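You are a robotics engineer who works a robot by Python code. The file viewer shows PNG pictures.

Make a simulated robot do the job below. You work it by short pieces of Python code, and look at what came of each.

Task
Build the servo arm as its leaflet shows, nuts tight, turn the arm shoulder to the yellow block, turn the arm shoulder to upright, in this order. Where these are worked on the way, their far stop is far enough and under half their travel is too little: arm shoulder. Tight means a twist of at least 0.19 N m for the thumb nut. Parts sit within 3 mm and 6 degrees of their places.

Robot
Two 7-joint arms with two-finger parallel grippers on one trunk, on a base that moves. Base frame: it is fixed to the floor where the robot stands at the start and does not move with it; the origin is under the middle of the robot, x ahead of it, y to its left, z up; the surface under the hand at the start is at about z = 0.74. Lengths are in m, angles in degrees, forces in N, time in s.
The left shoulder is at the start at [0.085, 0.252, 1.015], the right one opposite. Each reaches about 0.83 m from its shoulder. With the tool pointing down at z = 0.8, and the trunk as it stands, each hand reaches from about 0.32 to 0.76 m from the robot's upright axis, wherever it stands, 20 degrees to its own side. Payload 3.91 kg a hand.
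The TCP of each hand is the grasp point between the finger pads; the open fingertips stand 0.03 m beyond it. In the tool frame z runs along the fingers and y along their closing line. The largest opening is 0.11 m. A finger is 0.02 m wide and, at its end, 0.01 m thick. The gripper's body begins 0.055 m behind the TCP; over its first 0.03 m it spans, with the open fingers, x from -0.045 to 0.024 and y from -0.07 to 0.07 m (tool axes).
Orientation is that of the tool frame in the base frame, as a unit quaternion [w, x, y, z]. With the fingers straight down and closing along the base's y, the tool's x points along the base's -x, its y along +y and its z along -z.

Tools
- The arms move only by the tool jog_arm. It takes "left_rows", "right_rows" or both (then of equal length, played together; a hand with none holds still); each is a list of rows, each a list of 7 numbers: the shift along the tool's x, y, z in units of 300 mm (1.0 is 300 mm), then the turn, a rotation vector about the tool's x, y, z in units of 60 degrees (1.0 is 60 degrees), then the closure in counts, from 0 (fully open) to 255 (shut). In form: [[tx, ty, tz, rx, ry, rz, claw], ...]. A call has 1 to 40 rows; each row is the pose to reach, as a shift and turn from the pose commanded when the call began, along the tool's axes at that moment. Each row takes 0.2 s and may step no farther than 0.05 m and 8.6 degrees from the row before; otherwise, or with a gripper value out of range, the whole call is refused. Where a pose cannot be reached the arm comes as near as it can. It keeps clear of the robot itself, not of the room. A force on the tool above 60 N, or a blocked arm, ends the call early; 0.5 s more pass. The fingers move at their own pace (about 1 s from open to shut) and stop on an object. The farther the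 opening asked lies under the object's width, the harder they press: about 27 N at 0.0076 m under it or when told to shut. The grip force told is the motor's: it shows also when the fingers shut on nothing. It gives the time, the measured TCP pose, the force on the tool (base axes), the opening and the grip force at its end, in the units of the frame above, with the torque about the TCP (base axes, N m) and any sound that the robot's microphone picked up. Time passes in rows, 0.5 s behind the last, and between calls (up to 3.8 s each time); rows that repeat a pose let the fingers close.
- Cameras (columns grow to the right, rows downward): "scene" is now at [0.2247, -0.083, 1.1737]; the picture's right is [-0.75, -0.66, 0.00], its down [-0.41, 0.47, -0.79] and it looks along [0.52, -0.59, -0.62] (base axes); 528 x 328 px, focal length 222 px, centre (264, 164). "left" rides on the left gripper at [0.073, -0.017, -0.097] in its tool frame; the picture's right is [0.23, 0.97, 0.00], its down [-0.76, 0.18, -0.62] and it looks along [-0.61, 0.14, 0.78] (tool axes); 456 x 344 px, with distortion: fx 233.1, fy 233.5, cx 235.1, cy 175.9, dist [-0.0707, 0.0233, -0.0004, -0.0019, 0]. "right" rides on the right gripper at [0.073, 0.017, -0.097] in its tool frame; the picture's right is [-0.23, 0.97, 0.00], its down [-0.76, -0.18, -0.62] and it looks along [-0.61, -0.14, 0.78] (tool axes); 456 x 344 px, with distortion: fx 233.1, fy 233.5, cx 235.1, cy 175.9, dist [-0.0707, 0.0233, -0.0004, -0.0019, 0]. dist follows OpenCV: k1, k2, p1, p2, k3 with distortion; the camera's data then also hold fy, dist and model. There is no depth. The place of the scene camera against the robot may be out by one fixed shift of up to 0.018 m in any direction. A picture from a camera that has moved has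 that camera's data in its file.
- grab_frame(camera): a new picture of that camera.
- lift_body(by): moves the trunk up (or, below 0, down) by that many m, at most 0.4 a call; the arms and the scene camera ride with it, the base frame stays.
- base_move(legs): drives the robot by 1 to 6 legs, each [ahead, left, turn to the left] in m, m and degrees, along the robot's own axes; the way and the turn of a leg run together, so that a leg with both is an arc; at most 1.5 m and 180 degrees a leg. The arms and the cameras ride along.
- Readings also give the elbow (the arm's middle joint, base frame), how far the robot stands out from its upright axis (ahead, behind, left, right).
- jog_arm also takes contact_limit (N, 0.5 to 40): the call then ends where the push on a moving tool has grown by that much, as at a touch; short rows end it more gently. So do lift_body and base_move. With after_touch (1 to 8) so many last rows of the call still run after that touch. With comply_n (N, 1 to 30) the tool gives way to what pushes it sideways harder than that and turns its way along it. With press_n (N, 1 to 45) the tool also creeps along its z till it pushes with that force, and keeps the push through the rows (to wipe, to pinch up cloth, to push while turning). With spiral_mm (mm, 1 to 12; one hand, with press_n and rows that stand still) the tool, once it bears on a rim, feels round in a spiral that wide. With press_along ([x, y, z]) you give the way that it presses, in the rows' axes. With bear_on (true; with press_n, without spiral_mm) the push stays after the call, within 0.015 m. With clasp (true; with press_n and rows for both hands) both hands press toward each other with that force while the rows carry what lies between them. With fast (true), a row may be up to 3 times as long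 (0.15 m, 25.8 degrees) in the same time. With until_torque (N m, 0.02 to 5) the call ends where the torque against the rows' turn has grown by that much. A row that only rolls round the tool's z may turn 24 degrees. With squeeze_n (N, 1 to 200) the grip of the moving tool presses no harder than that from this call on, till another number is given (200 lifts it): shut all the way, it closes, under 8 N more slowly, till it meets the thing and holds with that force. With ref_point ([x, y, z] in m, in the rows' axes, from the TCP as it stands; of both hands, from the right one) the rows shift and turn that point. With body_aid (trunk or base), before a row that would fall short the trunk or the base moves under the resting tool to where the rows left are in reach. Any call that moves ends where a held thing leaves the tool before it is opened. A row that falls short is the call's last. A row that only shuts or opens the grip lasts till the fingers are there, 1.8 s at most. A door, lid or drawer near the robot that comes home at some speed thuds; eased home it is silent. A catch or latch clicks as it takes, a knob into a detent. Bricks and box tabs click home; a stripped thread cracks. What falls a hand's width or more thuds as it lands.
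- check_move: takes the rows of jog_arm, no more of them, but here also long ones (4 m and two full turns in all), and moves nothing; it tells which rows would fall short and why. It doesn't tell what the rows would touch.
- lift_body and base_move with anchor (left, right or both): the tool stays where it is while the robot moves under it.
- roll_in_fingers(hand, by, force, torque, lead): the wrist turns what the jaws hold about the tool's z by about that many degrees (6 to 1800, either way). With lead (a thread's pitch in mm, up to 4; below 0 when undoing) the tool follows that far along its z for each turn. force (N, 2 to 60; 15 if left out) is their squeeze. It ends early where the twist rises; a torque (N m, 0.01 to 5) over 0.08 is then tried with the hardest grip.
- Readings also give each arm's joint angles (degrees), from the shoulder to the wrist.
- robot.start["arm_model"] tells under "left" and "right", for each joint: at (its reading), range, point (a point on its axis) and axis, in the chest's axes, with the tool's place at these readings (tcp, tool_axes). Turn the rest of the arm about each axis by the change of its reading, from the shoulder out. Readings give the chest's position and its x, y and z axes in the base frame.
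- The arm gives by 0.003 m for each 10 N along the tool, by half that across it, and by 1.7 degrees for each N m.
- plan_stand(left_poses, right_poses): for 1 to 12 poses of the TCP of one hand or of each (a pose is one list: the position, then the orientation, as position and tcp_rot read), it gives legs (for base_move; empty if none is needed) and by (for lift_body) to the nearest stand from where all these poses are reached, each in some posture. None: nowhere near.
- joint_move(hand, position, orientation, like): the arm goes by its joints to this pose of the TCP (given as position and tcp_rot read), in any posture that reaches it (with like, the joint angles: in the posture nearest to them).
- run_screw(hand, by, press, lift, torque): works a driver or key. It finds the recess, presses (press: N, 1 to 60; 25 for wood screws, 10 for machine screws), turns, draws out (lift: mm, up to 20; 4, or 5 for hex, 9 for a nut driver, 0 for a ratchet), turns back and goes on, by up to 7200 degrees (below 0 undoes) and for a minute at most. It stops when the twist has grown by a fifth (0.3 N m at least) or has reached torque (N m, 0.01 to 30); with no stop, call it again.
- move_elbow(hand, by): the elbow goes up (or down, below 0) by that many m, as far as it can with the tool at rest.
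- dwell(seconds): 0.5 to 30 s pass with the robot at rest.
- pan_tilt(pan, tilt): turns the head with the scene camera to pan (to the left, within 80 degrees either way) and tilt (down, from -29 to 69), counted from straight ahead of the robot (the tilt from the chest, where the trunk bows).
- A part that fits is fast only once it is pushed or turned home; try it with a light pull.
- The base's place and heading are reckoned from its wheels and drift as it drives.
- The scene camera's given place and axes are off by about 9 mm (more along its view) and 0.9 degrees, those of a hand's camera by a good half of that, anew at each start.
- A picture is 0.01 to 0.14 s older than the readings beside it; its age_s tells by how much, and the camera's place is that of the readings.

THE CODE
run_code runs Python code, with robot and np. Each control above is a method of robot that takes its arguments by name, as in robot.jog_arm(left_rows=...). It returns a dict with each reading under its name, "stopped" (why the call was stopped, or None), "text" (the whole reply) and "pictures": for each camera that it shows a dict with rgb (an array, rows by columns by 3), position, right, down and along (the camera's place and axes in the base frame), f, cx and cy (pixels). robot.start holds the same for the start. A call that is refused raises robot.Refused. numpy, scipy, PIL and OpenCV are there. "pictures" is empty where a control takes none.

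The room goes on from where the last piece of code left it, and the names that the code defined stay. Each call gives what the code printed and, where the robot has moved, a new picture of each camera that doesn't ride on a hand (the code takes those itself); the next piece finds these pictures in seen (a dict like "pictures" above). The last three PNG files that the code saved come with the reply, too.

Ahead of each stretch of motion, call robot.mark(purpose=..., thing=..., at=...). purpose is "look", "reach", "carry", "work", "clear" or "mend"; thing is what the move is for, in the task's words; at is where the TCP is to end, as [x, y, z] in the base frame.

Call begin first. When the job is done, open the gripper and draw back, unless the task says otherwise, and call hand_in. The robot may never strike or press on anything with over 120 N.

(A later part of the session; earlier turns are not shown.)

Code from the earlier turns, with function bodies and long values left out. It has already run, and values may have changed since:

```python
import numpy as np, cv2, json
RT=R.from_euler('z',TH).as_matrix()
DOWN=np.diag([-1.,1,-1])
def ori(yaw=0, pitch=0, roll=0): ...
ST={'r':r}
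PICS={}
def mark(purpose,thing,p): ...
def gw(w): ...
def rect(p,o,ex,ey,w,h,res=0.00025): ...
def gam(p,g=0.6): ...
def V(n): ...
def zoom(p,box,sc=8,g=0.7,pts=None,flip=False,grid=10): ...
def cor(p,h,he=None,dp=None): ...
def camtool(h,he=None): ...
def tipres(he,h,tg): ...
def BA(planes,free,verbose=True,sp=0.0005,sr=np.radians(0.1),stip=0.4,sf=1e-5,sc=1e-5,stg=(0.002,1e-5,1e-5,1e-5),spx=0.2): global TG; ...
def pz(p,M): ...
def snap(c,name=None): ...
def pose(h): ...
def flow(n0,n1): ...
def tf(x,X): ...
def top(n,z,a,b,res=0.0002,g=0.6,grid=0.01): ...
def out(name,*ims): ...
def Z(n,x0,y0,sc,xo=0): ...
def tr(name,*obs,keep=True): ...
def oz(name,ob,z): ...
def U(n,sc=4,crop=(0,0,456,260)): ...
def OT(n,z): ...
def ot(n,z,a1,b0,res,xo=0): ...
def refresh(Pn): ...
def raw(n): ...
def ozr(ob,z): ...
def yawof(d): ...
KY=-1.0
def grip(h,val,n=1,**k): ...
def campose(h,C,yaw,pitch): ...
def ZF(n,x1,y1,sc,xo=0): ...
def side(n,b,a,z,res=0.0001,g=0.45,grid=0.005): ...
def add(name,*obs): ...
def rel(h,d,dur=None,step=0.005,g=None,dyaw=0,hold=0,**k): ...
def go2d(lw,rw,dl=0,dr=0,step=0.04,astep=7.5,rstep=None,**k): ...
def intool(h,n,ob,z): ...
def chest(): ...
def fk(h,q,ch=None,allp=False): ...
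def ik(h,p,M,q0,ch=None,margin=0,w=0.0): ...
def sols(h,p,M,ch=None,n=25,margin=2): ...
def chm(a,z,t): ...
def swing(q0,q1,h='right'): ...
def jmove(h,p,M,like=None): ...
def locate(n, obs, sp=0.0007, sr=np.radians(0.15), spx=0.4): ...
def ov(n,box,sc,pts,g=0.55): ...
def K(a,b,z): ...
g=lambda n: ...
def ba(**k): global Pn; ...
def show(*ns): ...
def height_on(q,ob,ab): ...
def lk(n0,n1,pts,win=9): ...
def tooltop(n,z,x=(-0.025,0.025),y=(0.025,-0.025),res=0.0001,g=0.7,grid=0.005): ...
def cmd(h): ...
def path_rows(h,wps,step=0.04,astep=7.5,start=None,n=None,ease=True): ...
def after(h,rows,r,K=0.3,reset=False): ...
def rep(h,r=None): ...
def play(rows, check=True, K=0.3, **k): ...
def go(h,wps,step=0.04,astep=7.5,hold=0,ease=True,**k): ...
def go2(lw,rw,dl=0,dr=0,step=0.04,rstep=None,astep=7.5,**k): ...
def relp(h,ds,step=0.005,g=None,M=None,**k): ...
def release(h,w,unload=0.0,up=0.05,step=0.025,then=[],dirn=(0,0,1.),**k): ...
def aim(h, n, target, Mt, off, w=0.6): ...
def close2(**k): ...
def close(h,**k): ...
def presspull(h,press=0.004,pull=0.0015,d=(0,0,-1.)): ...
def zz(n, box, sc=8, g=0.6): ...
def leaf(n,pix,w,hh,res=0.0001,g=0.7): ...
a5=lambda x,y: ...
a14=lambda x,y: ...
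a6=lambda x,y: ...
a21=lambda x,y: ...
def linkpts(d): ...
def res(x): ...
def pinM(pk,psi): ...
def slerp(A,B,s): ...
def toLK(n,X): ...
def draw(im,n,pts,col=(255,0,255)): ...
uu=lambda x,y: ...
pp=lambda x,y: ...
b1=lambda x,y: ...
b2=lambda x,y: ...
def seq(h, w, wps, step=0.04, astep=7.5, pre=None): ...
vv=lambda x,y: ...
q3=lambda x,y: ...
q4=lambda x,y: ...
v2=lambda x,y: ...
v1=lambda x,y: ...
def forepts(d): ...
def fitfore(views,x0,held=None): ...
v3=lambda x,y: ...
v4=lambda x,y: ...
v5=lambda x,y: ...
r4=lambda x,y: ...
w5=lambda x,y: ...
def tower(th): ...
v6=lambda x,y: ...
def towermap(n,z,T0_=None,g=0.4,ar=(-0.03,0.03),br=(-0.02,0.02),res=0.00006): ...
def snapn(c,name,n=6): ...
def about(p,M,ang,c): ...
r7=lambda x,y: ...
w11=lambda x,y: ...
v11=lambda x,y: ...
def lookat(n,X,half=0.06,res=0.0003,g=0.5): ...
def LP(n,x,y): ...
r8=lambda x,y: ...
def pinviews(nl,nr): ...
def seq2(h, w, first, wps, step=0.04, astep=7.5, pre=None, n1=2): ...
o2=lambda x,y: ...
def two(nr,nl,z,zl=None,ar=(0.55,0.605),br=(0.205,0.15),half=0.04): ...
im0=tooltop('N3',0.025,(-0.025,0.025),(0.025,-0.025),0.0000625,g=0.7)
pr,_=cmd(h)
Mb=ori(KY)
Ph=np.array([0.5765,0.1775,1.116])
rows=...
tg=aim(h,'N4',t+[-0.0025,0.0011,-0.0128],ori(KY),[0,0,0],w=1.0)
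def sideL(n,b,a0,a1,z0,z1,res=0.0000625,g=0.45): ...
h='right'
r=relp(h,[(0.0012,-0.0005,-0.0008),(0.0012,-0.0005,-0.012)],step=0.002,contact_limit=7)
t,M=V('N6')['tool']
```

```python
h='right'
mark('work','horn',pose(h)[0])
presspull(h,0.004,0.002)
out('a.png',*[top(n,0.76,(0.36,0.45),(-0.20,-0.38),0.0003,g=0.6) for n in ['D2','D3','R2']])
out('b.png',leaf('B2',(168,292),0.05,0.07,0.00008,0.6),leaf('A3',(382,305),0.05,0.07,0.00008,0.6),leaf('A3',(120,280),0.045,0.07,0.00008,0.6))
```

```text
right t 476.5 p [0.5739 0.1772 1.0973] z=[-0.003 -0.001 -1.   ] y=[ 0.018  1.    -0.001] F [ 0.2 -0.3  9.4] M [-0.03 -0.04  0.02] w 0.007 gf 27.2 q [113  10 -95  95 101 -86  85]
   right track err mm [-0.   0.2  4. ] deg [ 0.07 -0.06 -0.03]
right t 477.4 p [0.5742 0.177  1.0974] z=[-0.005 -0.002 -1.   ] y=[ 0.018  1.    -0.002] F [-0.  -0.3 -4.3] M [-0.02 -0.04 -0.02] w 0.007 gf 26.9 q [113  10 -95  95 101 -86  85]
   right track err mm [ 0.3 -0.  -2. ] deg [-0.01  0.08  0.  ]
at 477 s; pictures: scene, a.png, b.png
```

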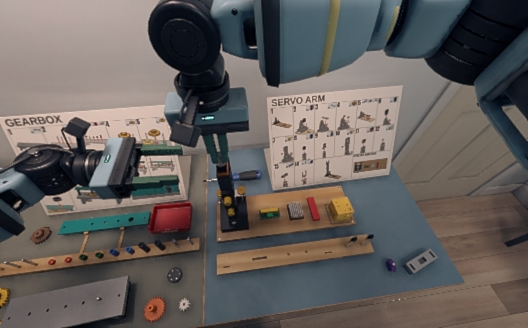

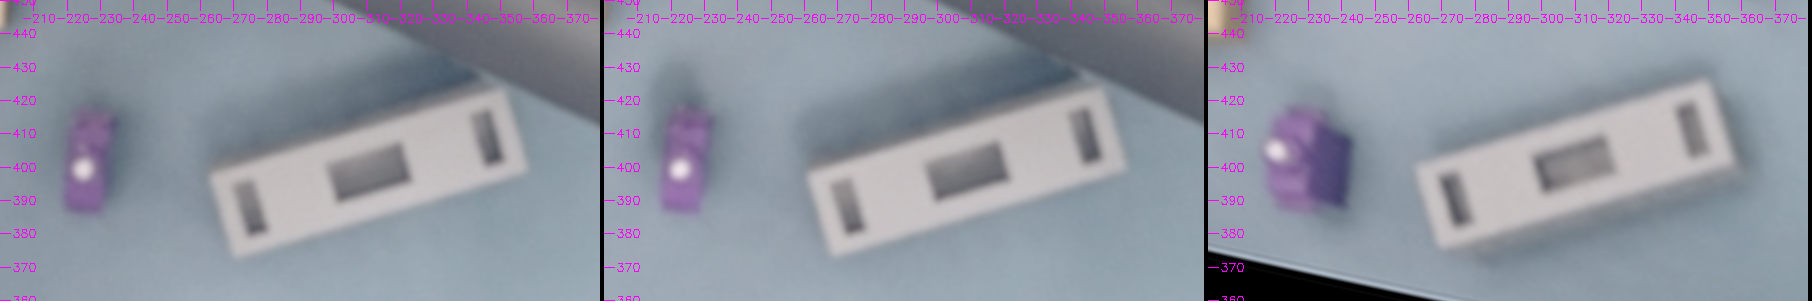

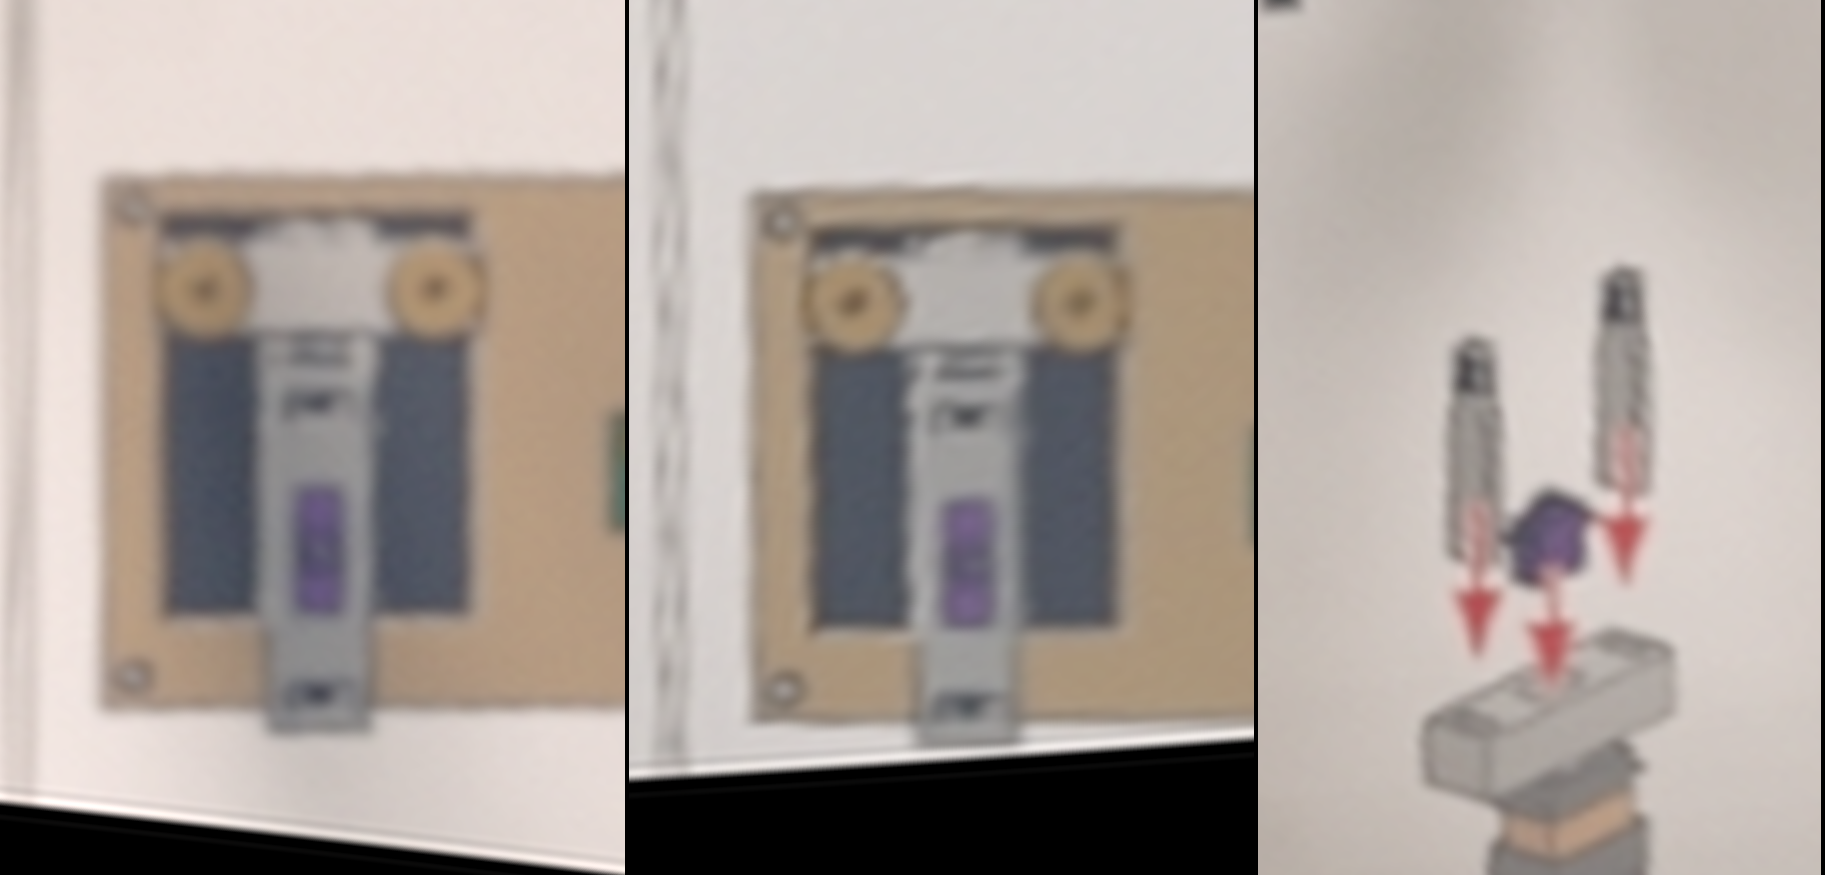

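```python
h='right'
Mp=ori(-74.3);Pp=np.array([0.400,-0.310,0.777])
rows=seq2(h,0.02,[0,0,0.028],[([0.565,0.10,1.12],ori(-6),None),([0.48,-0.15,1.0],ori(-42),gw(0.04)),(Pp+[0.008,0.015,0.075],ori(-72),gw(0.042)),(Pp+[0,0,0.042],Mp,None)],0.046,pre=[0,0,-0.002])
mark('reach','palm',Pp)
r=play({h:rows})
if r:
    snapn('right','M1',3);t,M=V('M1')['tool']
    out('a.png',tooltop('M1',t[2]-0.760,(-0.06,0.06),(0.03,-0.03),0.00013,g=0.8),cv2.resize(PICS['M1']['rgb'][::-1,::-1],None,fx=2.5,fy=2.5,interpolation=cv2.INTER_CUBIC))
```

```text
right t 482.0 p [ 0.3994 -0.3088  0.8158] z=[-0.003  0.007 -1.   ] y=[ 0.962  0.272 -0.001] F [ 0.   0.2 -0.3] M [0.03 0.01 0.01] w 0.042 gf 0.0 q [  84   89 -120  117   63  -48  113]
   right track err mm [-0.6  1.2 -3.2] deg [0.39 0.16 0.08]
at 482 s; pictures: scene, a.png
```

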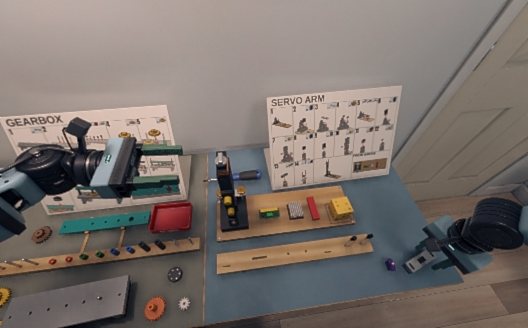

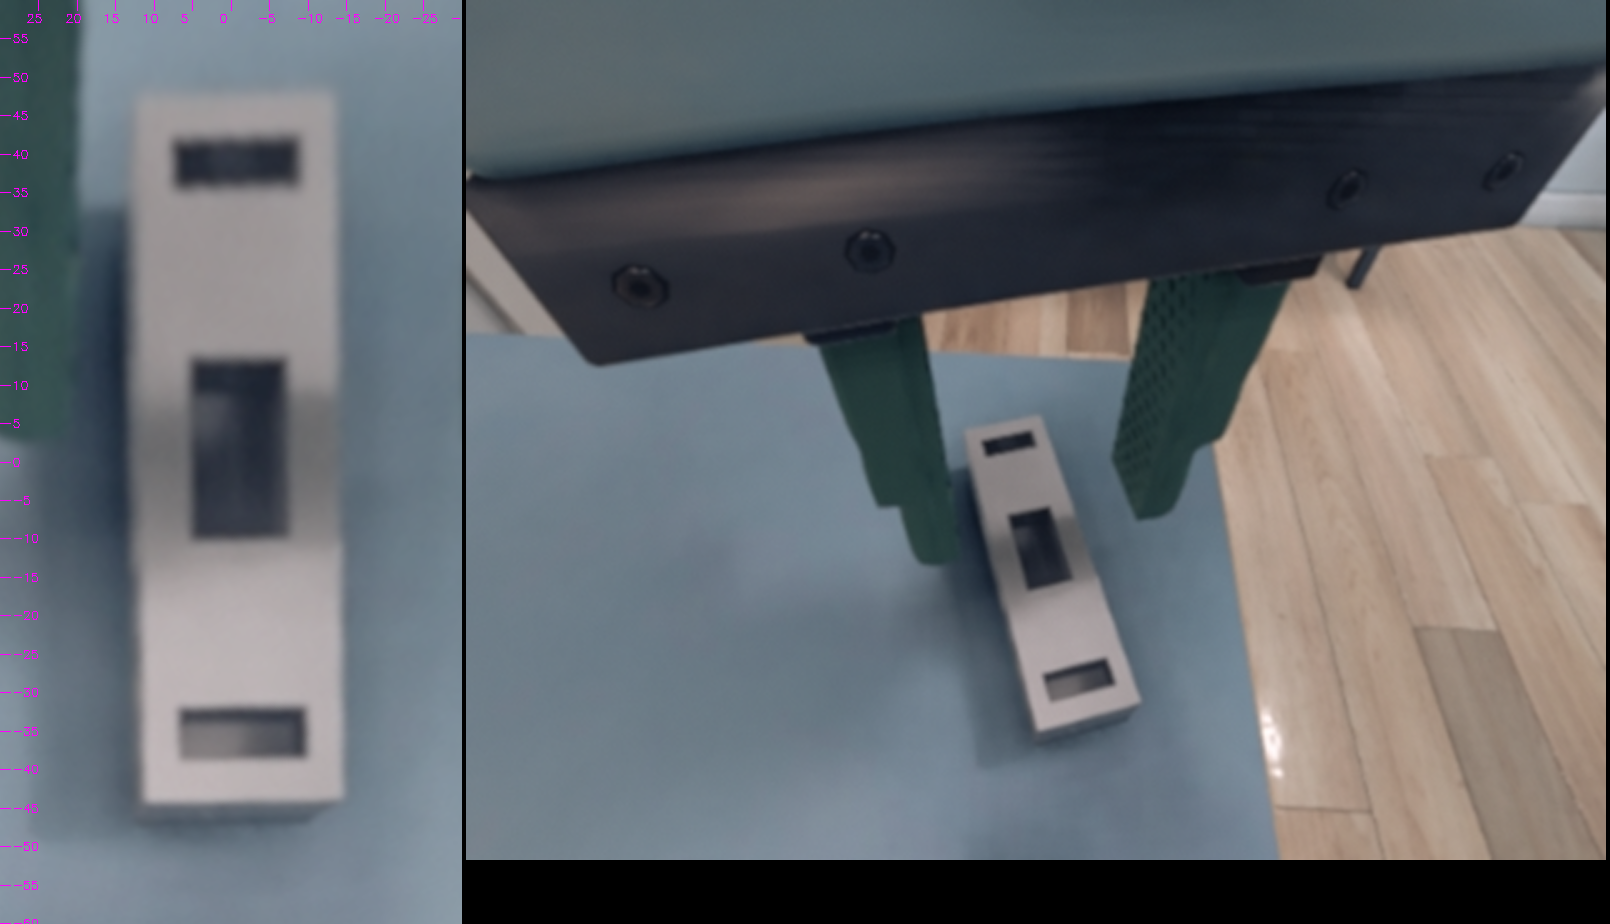

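```python
h='right'
t,M=V('M1')['tool'];c=t+(M@DOWN)@np.array([0.0019,-0.0005,-(t[2]-0.760)]);print(c)
Mp=ori(-74.2+0.6);tg=aim(h,'M1',[c[0],c[1],0.7765],Mp,[0,0,0])
go(h,[(tg+[0,0,0.02],Mp,None),(tg,Mp,gw(0.038))],step=0.016)
close(h);snapn('right','M2',3);t,M=V('M2')['tool']
out('a.png',tooltop('M2',t[2]-0.760,(-0.055,0.055),(0.03,-0.03),0.0001,g=0.8))
```

```text
[ 0.3993 -0.3104  0.76  ]
right t 483.4 p [ 0.4011 -0.3101  0.7757] z=[ 0.004 -0.002 -1.   ] y=[0.96  0.281 0.003] F [0.2 0.4 0.3] M [ 0.01  0.   -0.02] w 0.0391 gf 0.1 q [  79   83 -122  112   59  -42  118]
   right track err mm [ 1.8  0.3 -0.8] deg [-0.11 -0.24 -0.1 ]
right t 484.2 p [ 0.401  -0.3101  0.7757] z=[ 0.004 -0.002 -1.   ] y=[0.96  0.281 0.003] F [0.1 0.  0.1] M [ 0.   -0.01  0.  ] w 0.0254 gf 27.1 q [  79   83 -122  112   59  -42  118]
   right track err mm [ 1.2  0.2 -0.6] deg [-0.09 -0.14 -0.08]
at 484 s; pictures: scene, a.png
```

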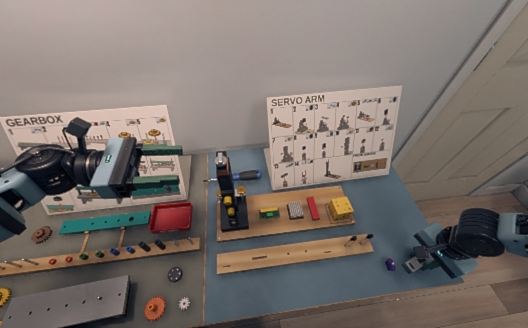

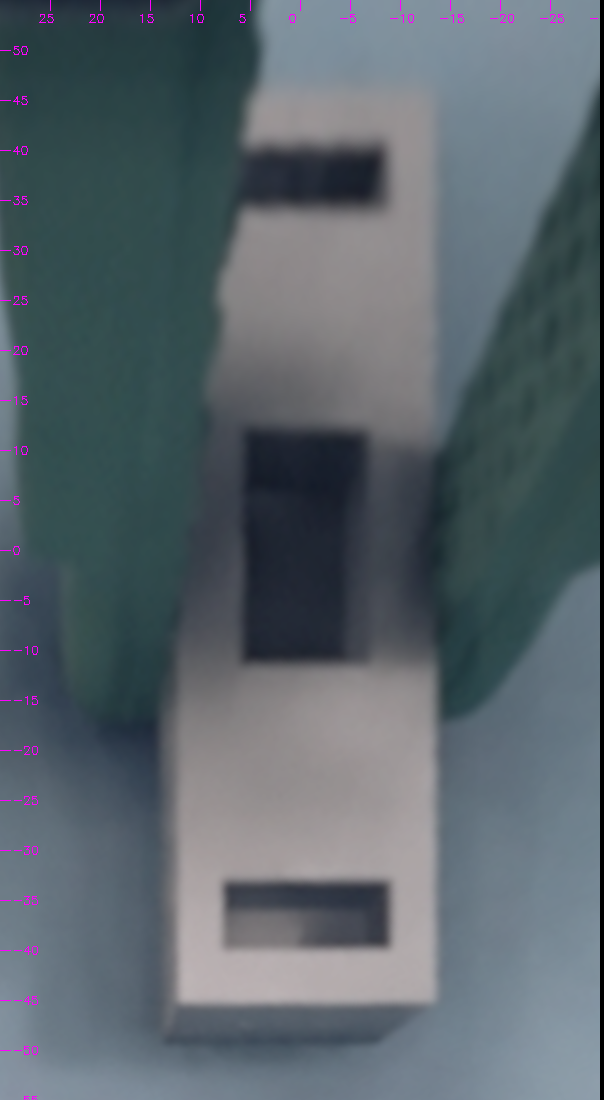

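```python
h='right'
pm_in=np.array([-0.0005,-0.0006,0.0357])
pr,_=cmd(h);Mb=ori(KY);Ph=np.array([0.5745,0.1775,1.121])
mark('carry','palm',Ph-[0,0,0.022])
rows=seq2(h,None,[0,0,0.03],[(pr+[0.02,0.03,0.14],ori(-66),None),([0.50,-0.08,1.06],ori(-30),None),(Ph+[-0.01,-0.07,0.014],ori(-4),None),(Ph+[0,-0.006,0.005],Mb,None),(Ph,Mb,None)],0.045)
r=play({h:rows})
if r:
    snapn('right','M3',3);snapn('left','W8',3)
    out('a.png',top('M3',1.0268,(0.515,0.60),(0.215,0.145),0.0001,g=0.45,grid=0.005),sideL('W8',0.1905,0.52,0.635,1.03,1.12,0.0001))
    t,M=V('M3')['tool'];print((t+M@pm_in)*1e3,V('M3')['position'])
```

```text
right t 488.5 p [0.5757 0.1792 1.1221] z=[-0.001 -0.    -1.   ] y=[ 0.021  1.    -0.   ] F [ 0.  -0.1 -0.6] M [ 0.    0.02 -0.01] w 0.0254 gf 27.1 q [112  10 -89  94  99 -92  85]
   right track err mm [1.2 1.7 1.1] deg [-0.01  0.05 -0.22]
[ 576.1731  178.5636 1086.4408] [0.5058 0.2022 1.2158]
at 489 s; pictures: scene, a.png
```

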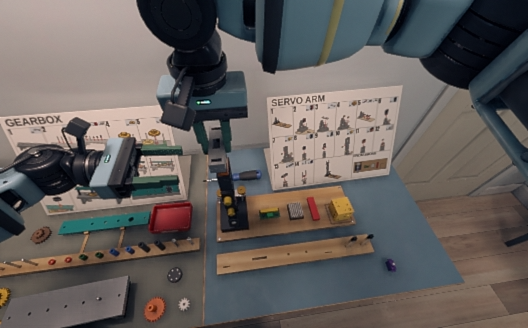

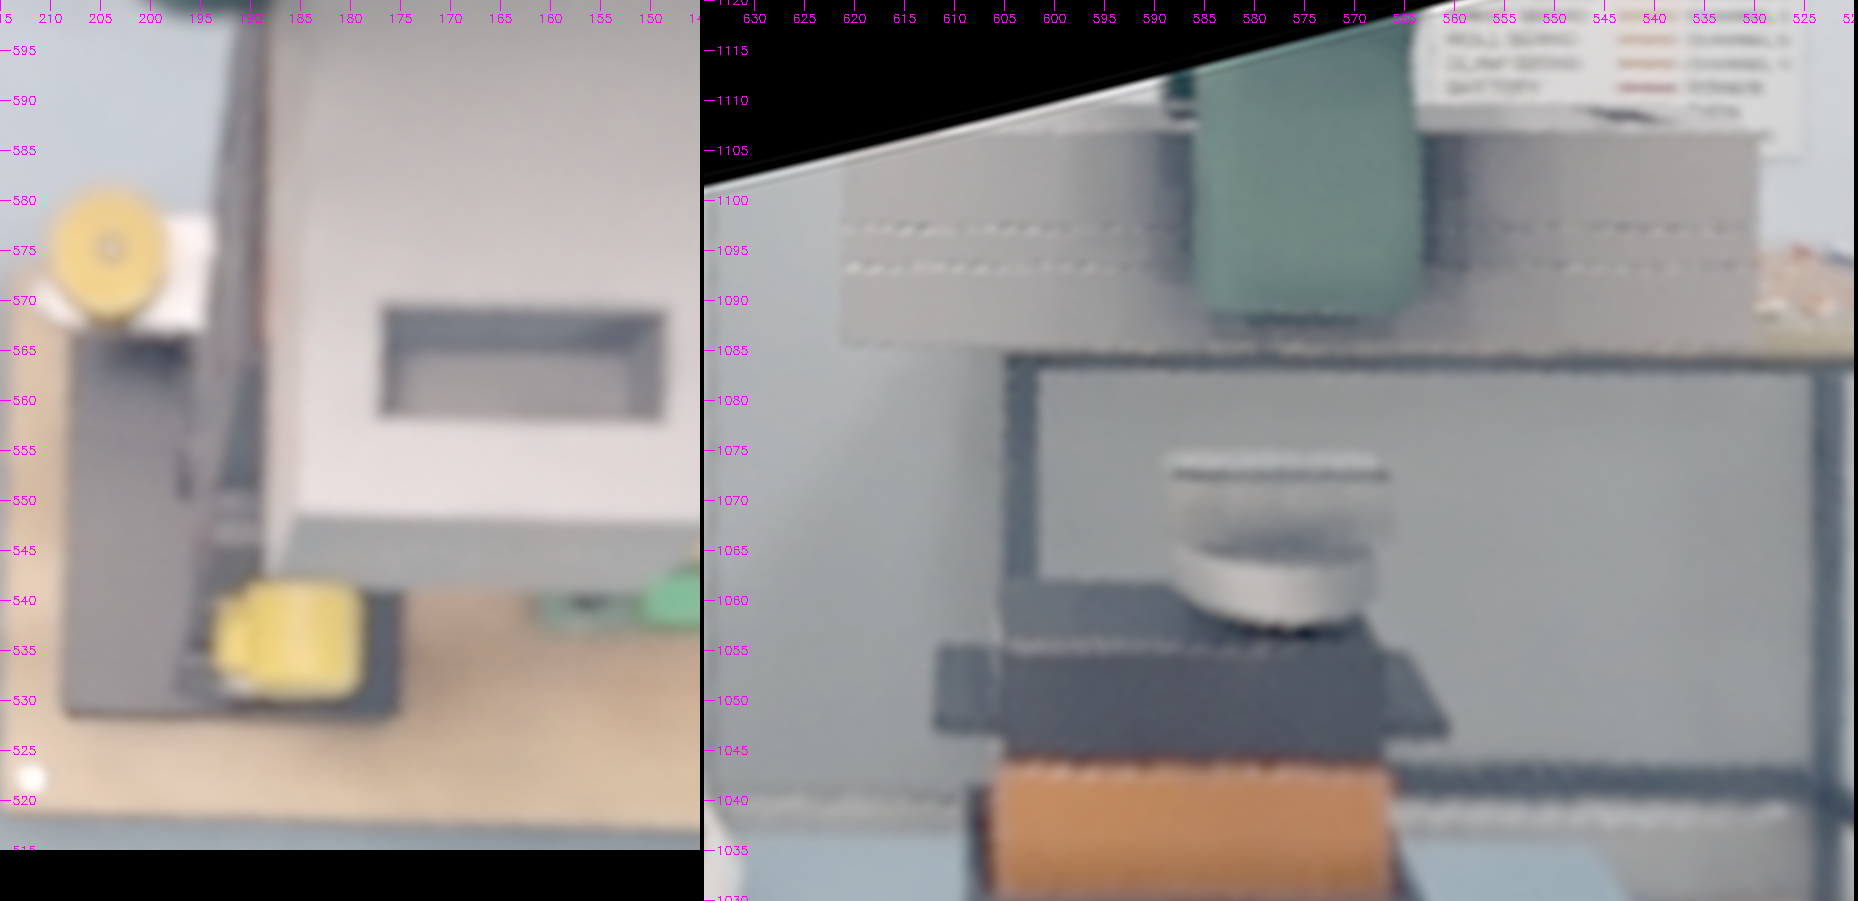

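```python
def scn(name,n=8):
    ims=[]
    for i in range(n): snap('scene',name);ims.append(PICS[name]['rgb'].astype(float))
    PICS[name]['rgb']=np.mean(ims,0).round().astype(np.uint8);return PICS[name]
qs=scn('S_e');print(qs['position'])
out('a.png',top('M3',1.0268,(0.535,0.615),(0.205,0.175),0.0000833,g=0.35,grid=0.005),top('N5',1.0268,(0.535,0.615),(0.205,0.16),0.0000833,g=0.35,grid=0.005),lookat('S_e',[0.56,0.178,1.05],0.06,0.000125,0.5))
```

```text
[0.2964 0.142  1.3926]
at 489 s; pictures: a.png
```

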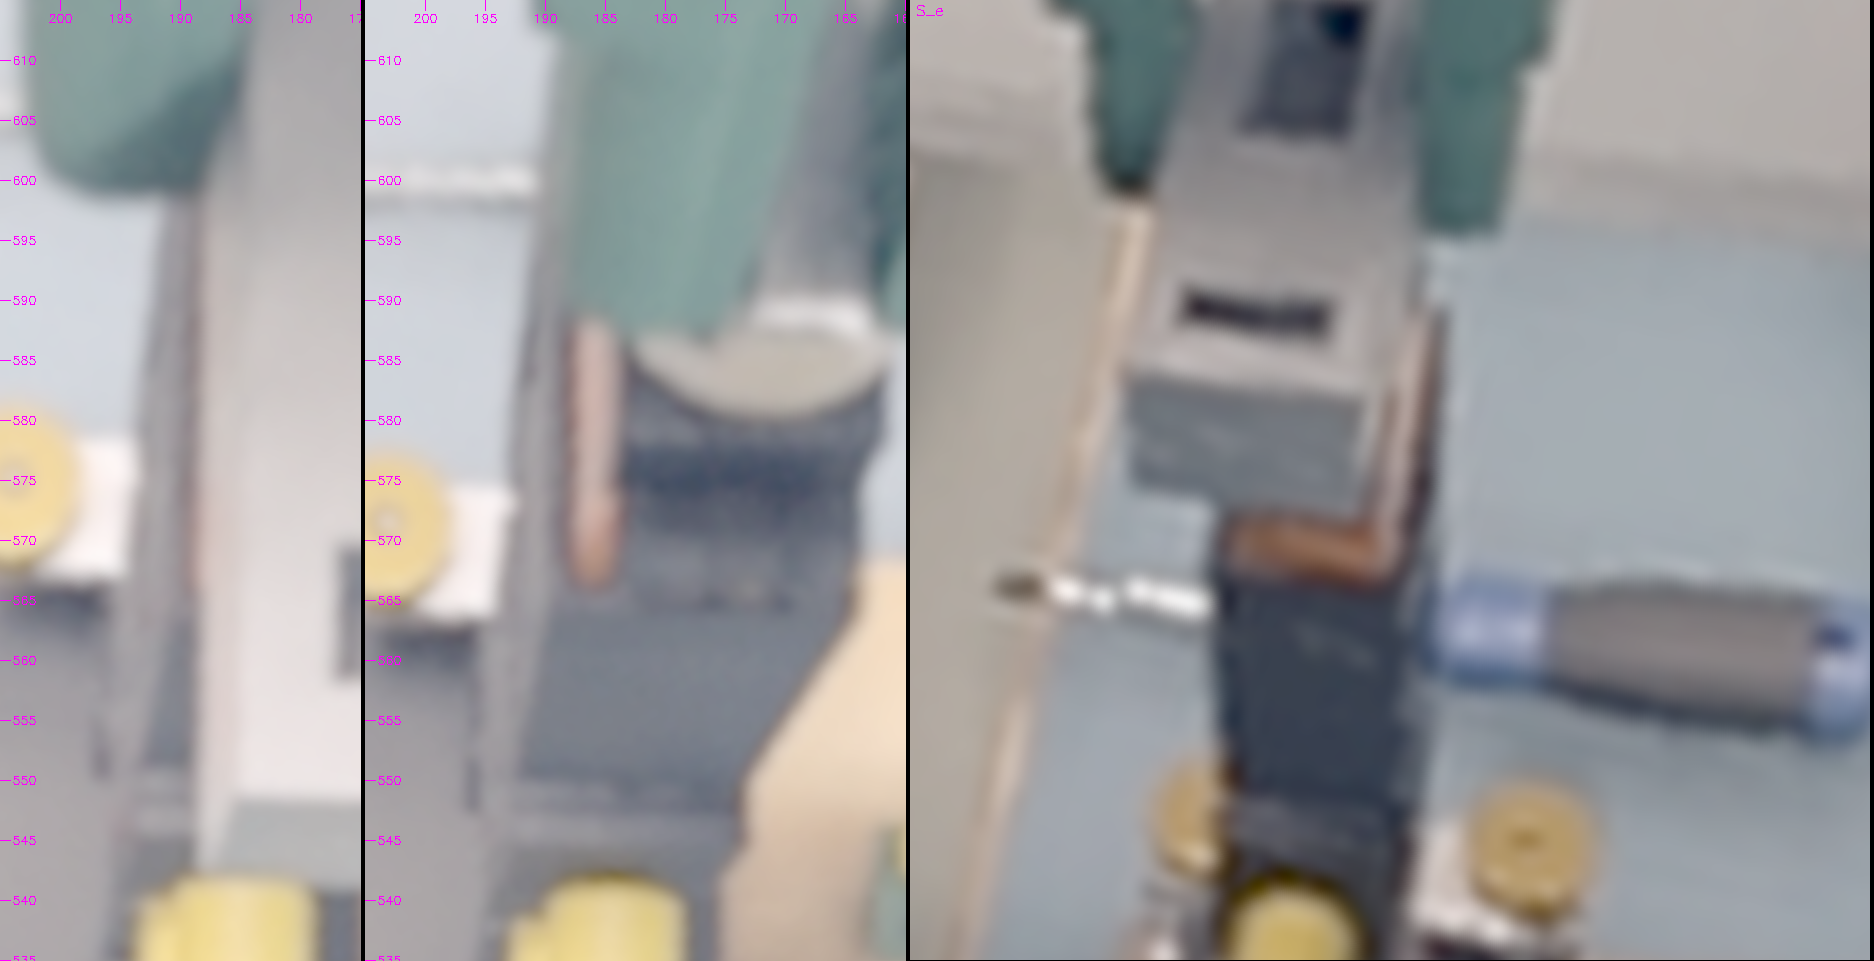

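```python
h='right'
t,M=V('M3')['tool']
tg=aim(h,'M3',t+[0,-0.0006,-0.0117],ori(KY),[0,0,0],w=1.0)
go(h,[(tg,ori(KY),None)],step=0.006,contact_limit=4)
snapn('right','M4',3);snapn('left','W9',3)
out('a.png',top('M4',1.0268,(0.535,0.615),(0.205,0.175),0.0000833,g=0.35,grid=0.005),sideL('W9',0.1905,0.52,0.635,1.03,1.12,0.0001))
t,M=V('M4')['tool'];print((t+M@pm_in)*1e3,V('M4')['position'],yawof(M) if False else np.degrees(np.arctan2(-M[0,1],M[1,1])))
```

```text
right t 489.3 p [0.574  0.1779 1.1113] z=[ 0.002  0.001 -1.   ] y=[0.019 1.    0.001] F [ 0.5  1.  -0.9] M [-0.03  0.03  0.04] w 0.0254 gf 27.1 q [110  10 -90  94  98 -91  86]
   right track err mm [-1.7 -0.7  0.9] deg [ 0.03 -0.09 -0.1 ]
[ 574.5428  177.3416 1075.6004] [0.5038 0.2007 1.2048] -1.104351276743108
at 489 s; pictures: scene, a.png
```

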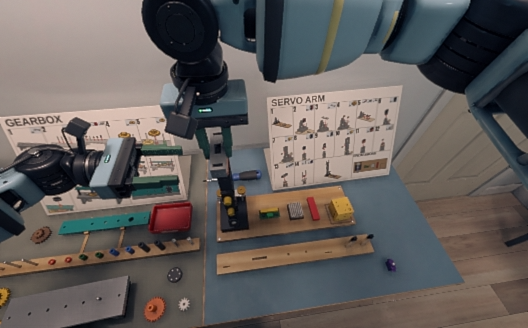

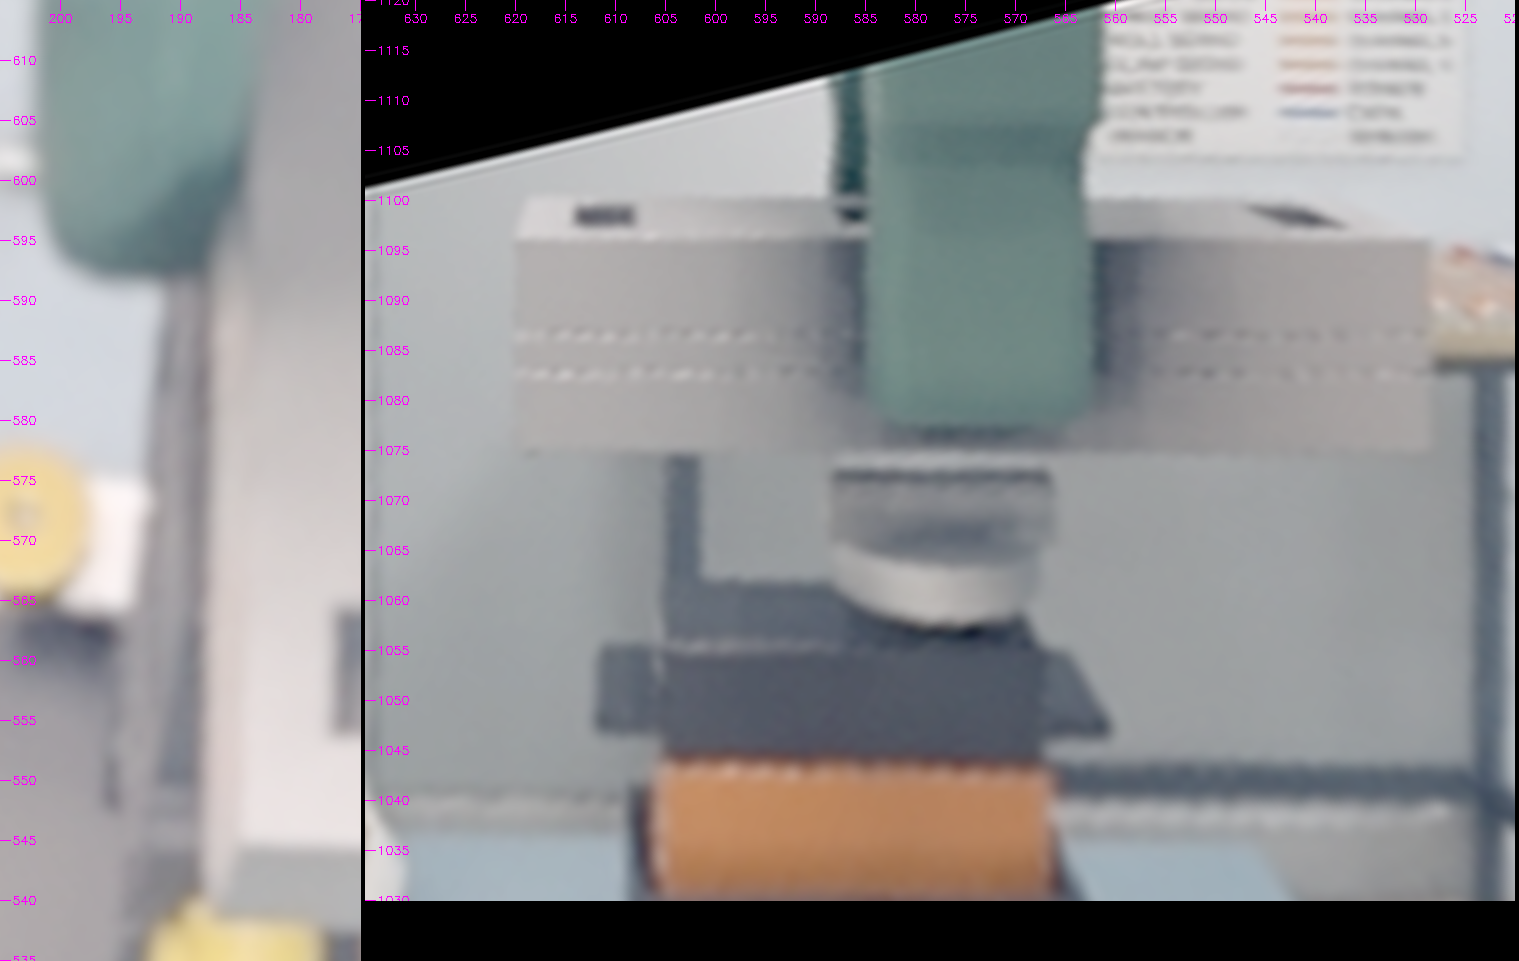

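```python
h='right'
r=relp(h,[(0.0011,-0.0003,-0.0015),(0.0011,-0.0003,-0.017)],step=0.003,contact_limit=7)
snapn('right','M5',2);snapn('left','W10',3)
out('a.png',top('M5',1.0268,(0.535,0.615),(0.205,0.175),0.0000833,g=0.35,grid=0.005),sideL('W10',0.1905,0.52,0.635,1.03,1.12,0.0001))
t,M=V('M5')['tool'];print((t+M@pm_in)*1e3)
```

```text
right t 491.1 p [0.575  0.1768 1.1   ] z=[ 0.002  0.002 -1.   ] y=[0.018 1.    0.002] F [-0.   0.5  0. ] M [-0.   -0.03  0.  ] w 0.0254 gf 26.5 q [109  10 -90  95  97 -90  86]
    ['heard: snap', "stopped in row 6 (right hand): the force on the tool changed by as much as was asked; the commanded pose now lies on the row's line, as far along as the tool got"]
[ 575.5392  176.2418 1064.337 ]
at 491 s; pictures: scene, a.png
```

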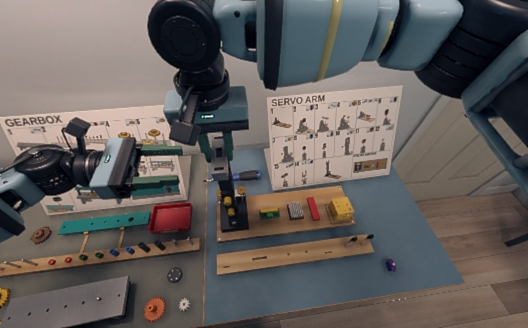

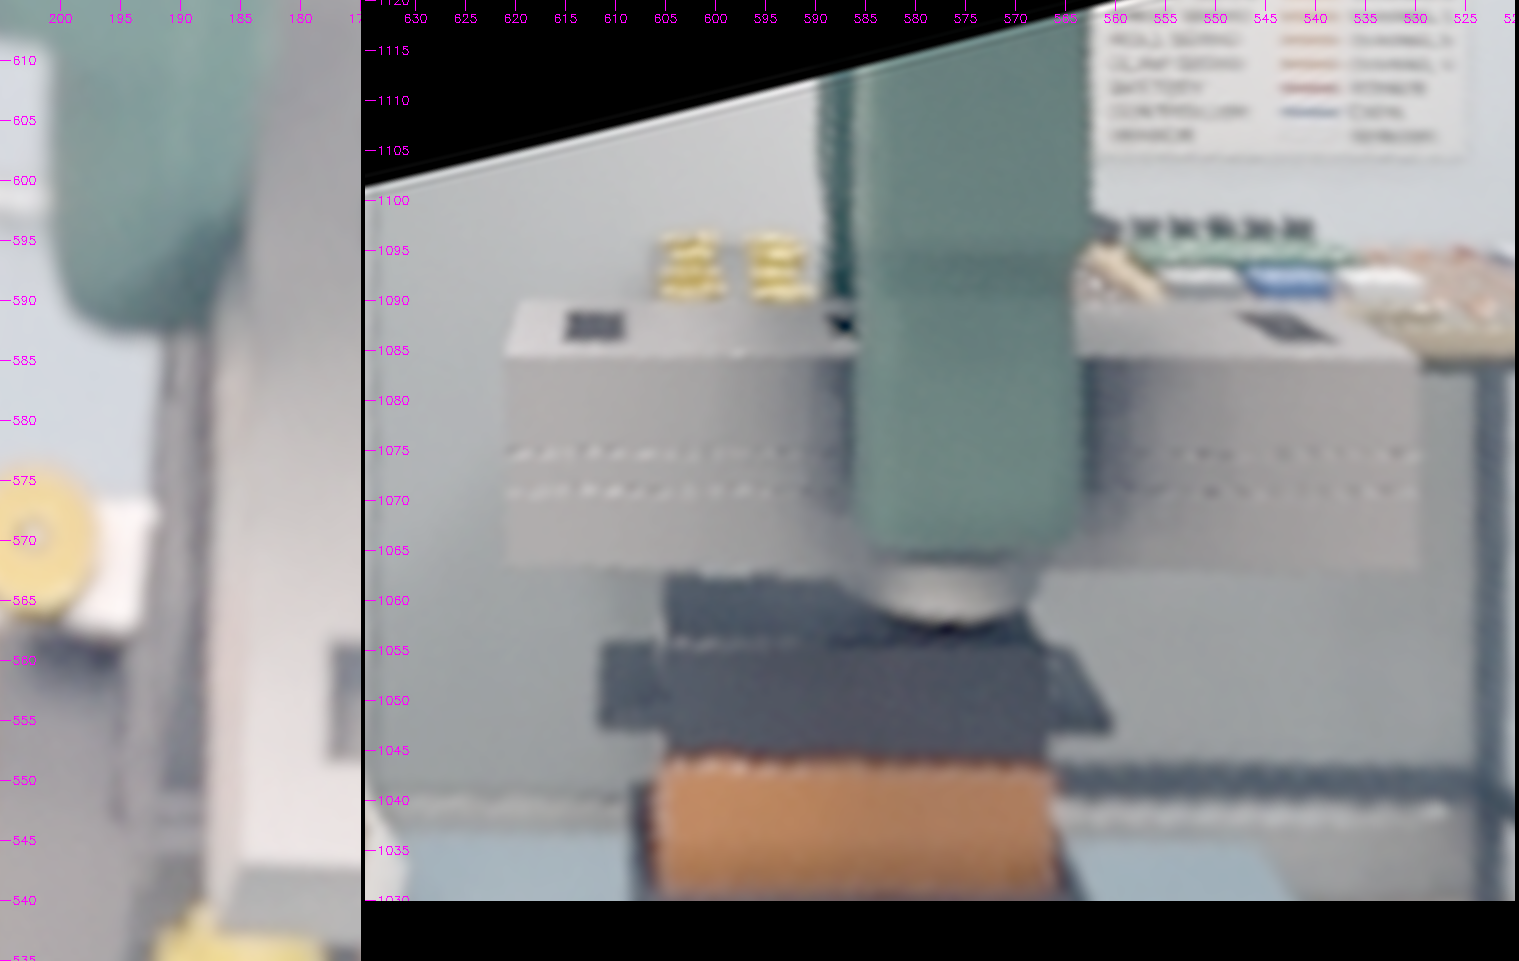

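```python
h='right'
mark('work','palm',pose(h)[0])
presspull(h,0.004,0.002)
F=RT.T@np.array(ST['r'].get(h+'_mean force',ST['r'][h+'_ft_force']))
if F[2]<-2.5:
    Mu=ori(-5);Pu=np.array([0.402,-0.2255,0.783])
    rows=seq2(h,0.04,[0,0,0.034],[([0.562,0.10,1.13],ori(-2),None),([0.46,-0.17,0.98],ori(-4),gw(0.034)),(Pu+[0.005,0.004,0.075],Mu,gw(0.03)),(Pu+[0,0,0.04],Mu,None)],0.046,pre=[0,0,-0.002])
    mark('reach','purple servo',Pu)
    r=play({h:rows})
    if r:
        snapn('right','X1',3);t,M=V('X1')['tool']
        out('a.png',tooltop('X1',t[2]-0.762,(-0.03,0.03),(0.025,-0.025),0.00007,g=0.6),cv2.resize(PICS['X1']['rgb'][::-1,::-1],None,fx=2.5,fy=2.5,interpolation=cv2.INTER_CUBIC))
        out('b.png',*[lookat(n,[0.402,-0.2255,0.755],0.025,0.0001,0.6) for n in ['Q1','P1','R2']])
```

```text
right t 492.0 p [0.5747 0.1769 1.1   ] z=[ 0.004  0.003 -1.   ] y=[0.019 1.    0.003] F [-0.5 -1.2  9.6] M [-0.04 -0.02  0.01] w 0.0254 gf 26.7 q [109  10 -90  95  97 -90  86]
   right track err mm [-0.3  0.1  4. ] deg [ 0.09 -0.09 -0.02]
right t 492.9 p [0.5749 0.1768 1.1001] z=[ 0.003  0.002 -1.   ] y=[0.018 1.    0.002] F [ 0.5 -0.3 -2.3] M [-0.03 -0.02  0.04] w 0.0254 gf 26.7 q [109  10 -90  95  97 -90  86]
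   right track err mm [-0.1 -0.  -2. ] deg [-0.   -0.02 -0.  ]
at 493 s; pictures: scene
```

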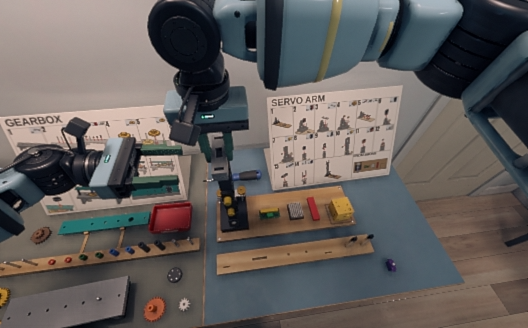

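```python
h='right'
Mu=ori(-5);Pu=np.array([0.402,-0.2255,0.783])
rows=seq2(h,0.04,[0,0,0.034],[([0.562,0.10,1.13],ori(-2),None),([0.46,-0.17,0.98],ori(-4),gw(0.034)),(Pu+[0.005,0.004,0.075],Mu,gw(0.03)),(Pu+[0,0,0.04],Mu,None)],0.046,pre=[0,0,-0.0015])
mark('reach','purple servo',Pu)
r=play({h:rows})
if r:
    snapn('right','X1',3);t,M=V('X1')['tool']
    out('a.png',tooltop('X1',t[2]-0.762,(-0.03,0.03),(0.025,-0.025),0.00007,g=0.6),cv2.resize(PICS['X1']['rgb'][::-1,::-1],None,fx=2.5,fy=2.5,interpolation=cv2.INTER_CUBIC))
    out('b.png',*[lookat(n,[0.402,-0.2255,0.755],0.025,0.0001,0.6) for n in ['Q1','M1','R2']])
```

```text
right t 497.4 p [ 0.4058 -0.2238  0.8215] z=[-0.002  0.003 -1.   ] y=[0.082 0.997 0.003] F [ 0.1  0.4 -0.3] M [-0.01 -0.    0.  ] w 0.0303 gf 0.1 q [  80   81 -116  127   54  -56   63]
   right track err mm [ 3.8  1.7 -1.5] deg [0.16 0.12 0.29]
at 497 s; pictures: scene, a.png, b.png
```

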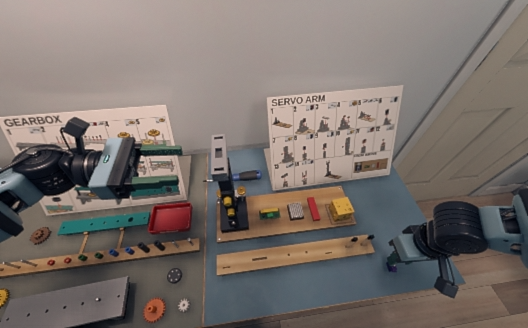

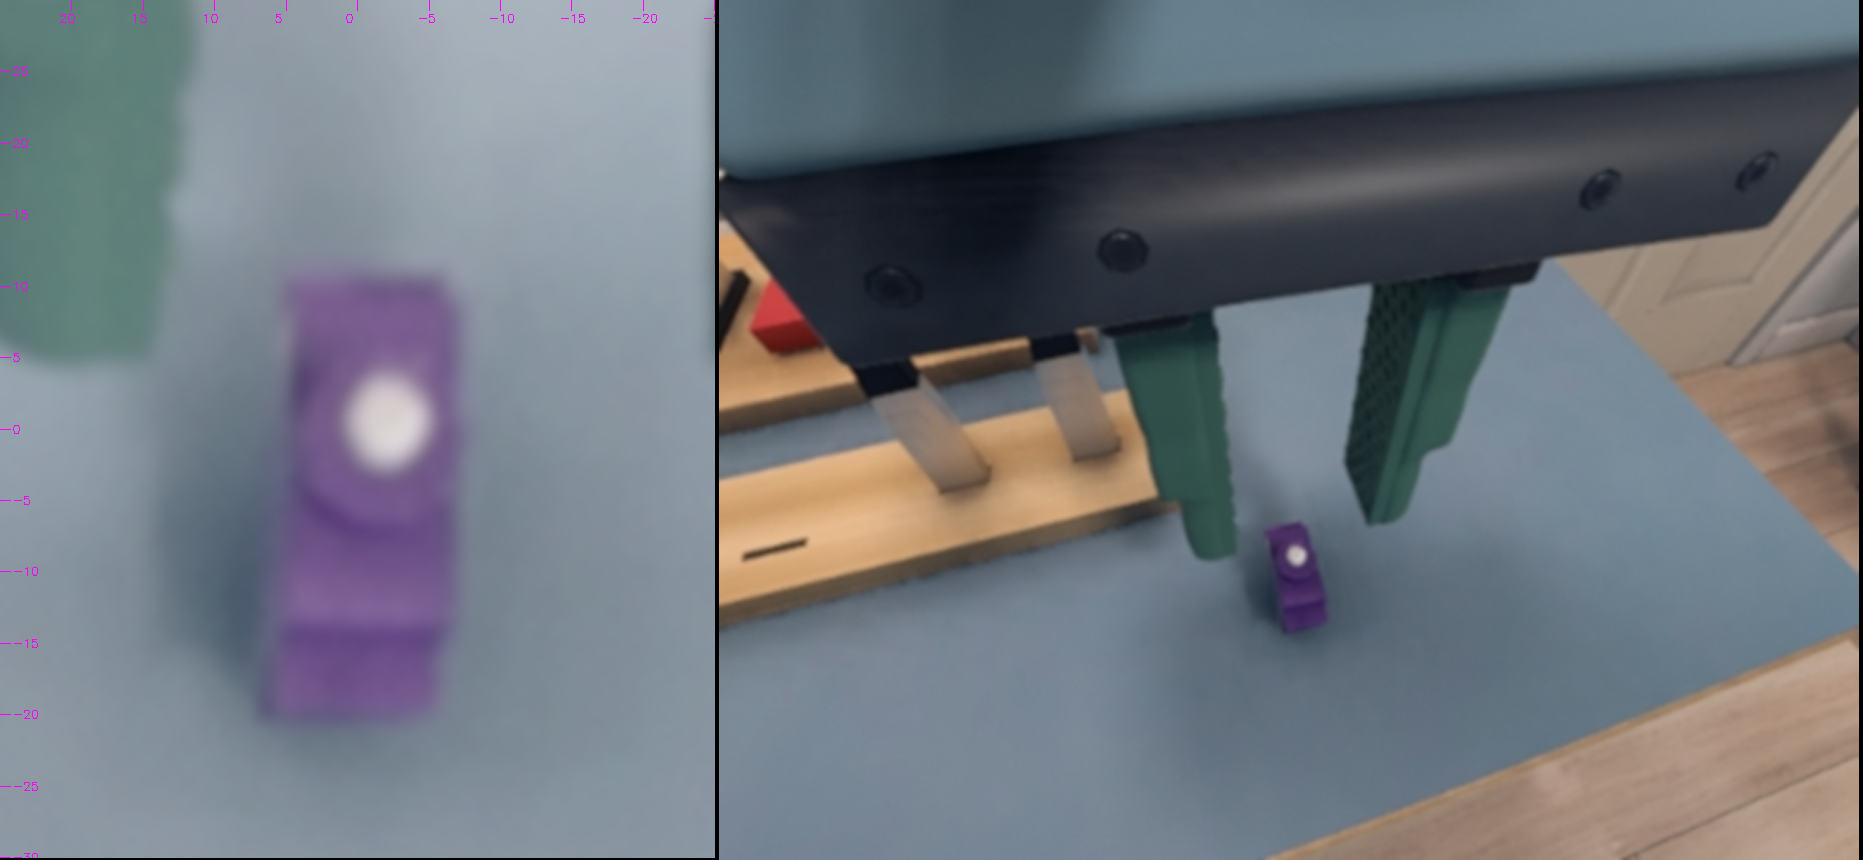

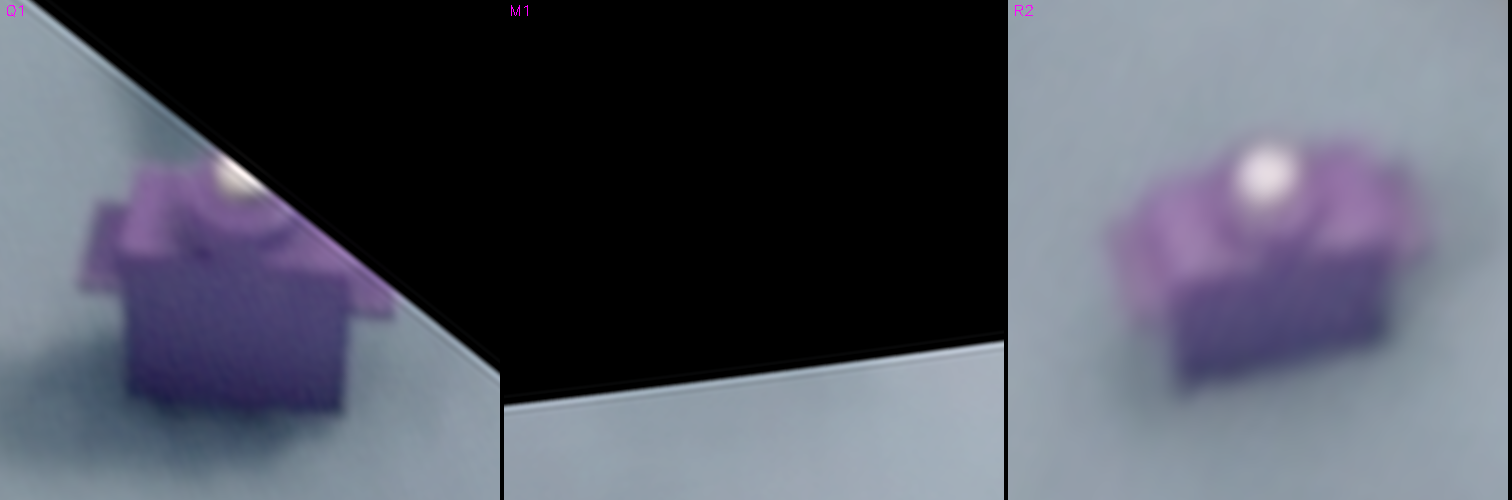

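```python
h='right'
t,M=V('X1')['tool'];c=t+(M@DOWN)@np.array([-0.0023,-0.0006,-(t[2]-0.762)]);print(c)
Mu=ori(-4.7-1.5);tg=aim(h,'X1',[c[0],c[1],0.7832],Mu,[0,0,0])
go(h,[(tg+[0,0,0.02],Mu,None),(tg,Mu,gw(0.024))],step=0.015)
close(h);snapn('right','X2',3);t,M=V('X2')['tool']
out('a.png',tooltop('X2',t[2]-0.762,(-0.03,0.03),(0.025,-0.025),0.00007,g=0.6),tooltop('X2',t[2]-0.740,(-0.03,0.03),(0.025,-0.025),0.00007,g=0.6))
```

```text
[ 0.4034 -0.224   0.762 ]
right t 498.7 p [ 0.4042 -0.2251  0.7826] z=[ 0.005 -0.003 -1.   ] y=[ 0.111  0.994 -0.003] F [ 0.3  0.2 -0.7] M [ 0.   -0.01  0.  ] w 0.0244 gf 0.1 q [  75   76 -117  121   49  -51   68]
   right track err mm [ 0.8 -1.1 -0.6] deg [-0.18 -0.29 -0.2 ]
right t 499.2 p [ 0.4042 -0.2251  0.7825] z=[ 0.005 -0.003 -1.   ] y=[ 0.112  0.994 -0.003] F [0.2 0.  0.3] M [0.   0.02 0.05] w 0.011 gf 27.2 q [  75   76 -117  121   49  -51   68]
   right track err mm [ 0.6 -0.8 -0.5] deg [-0.13 -0.2  -0.14]
at 499 s; pictures: scene, a.png
```

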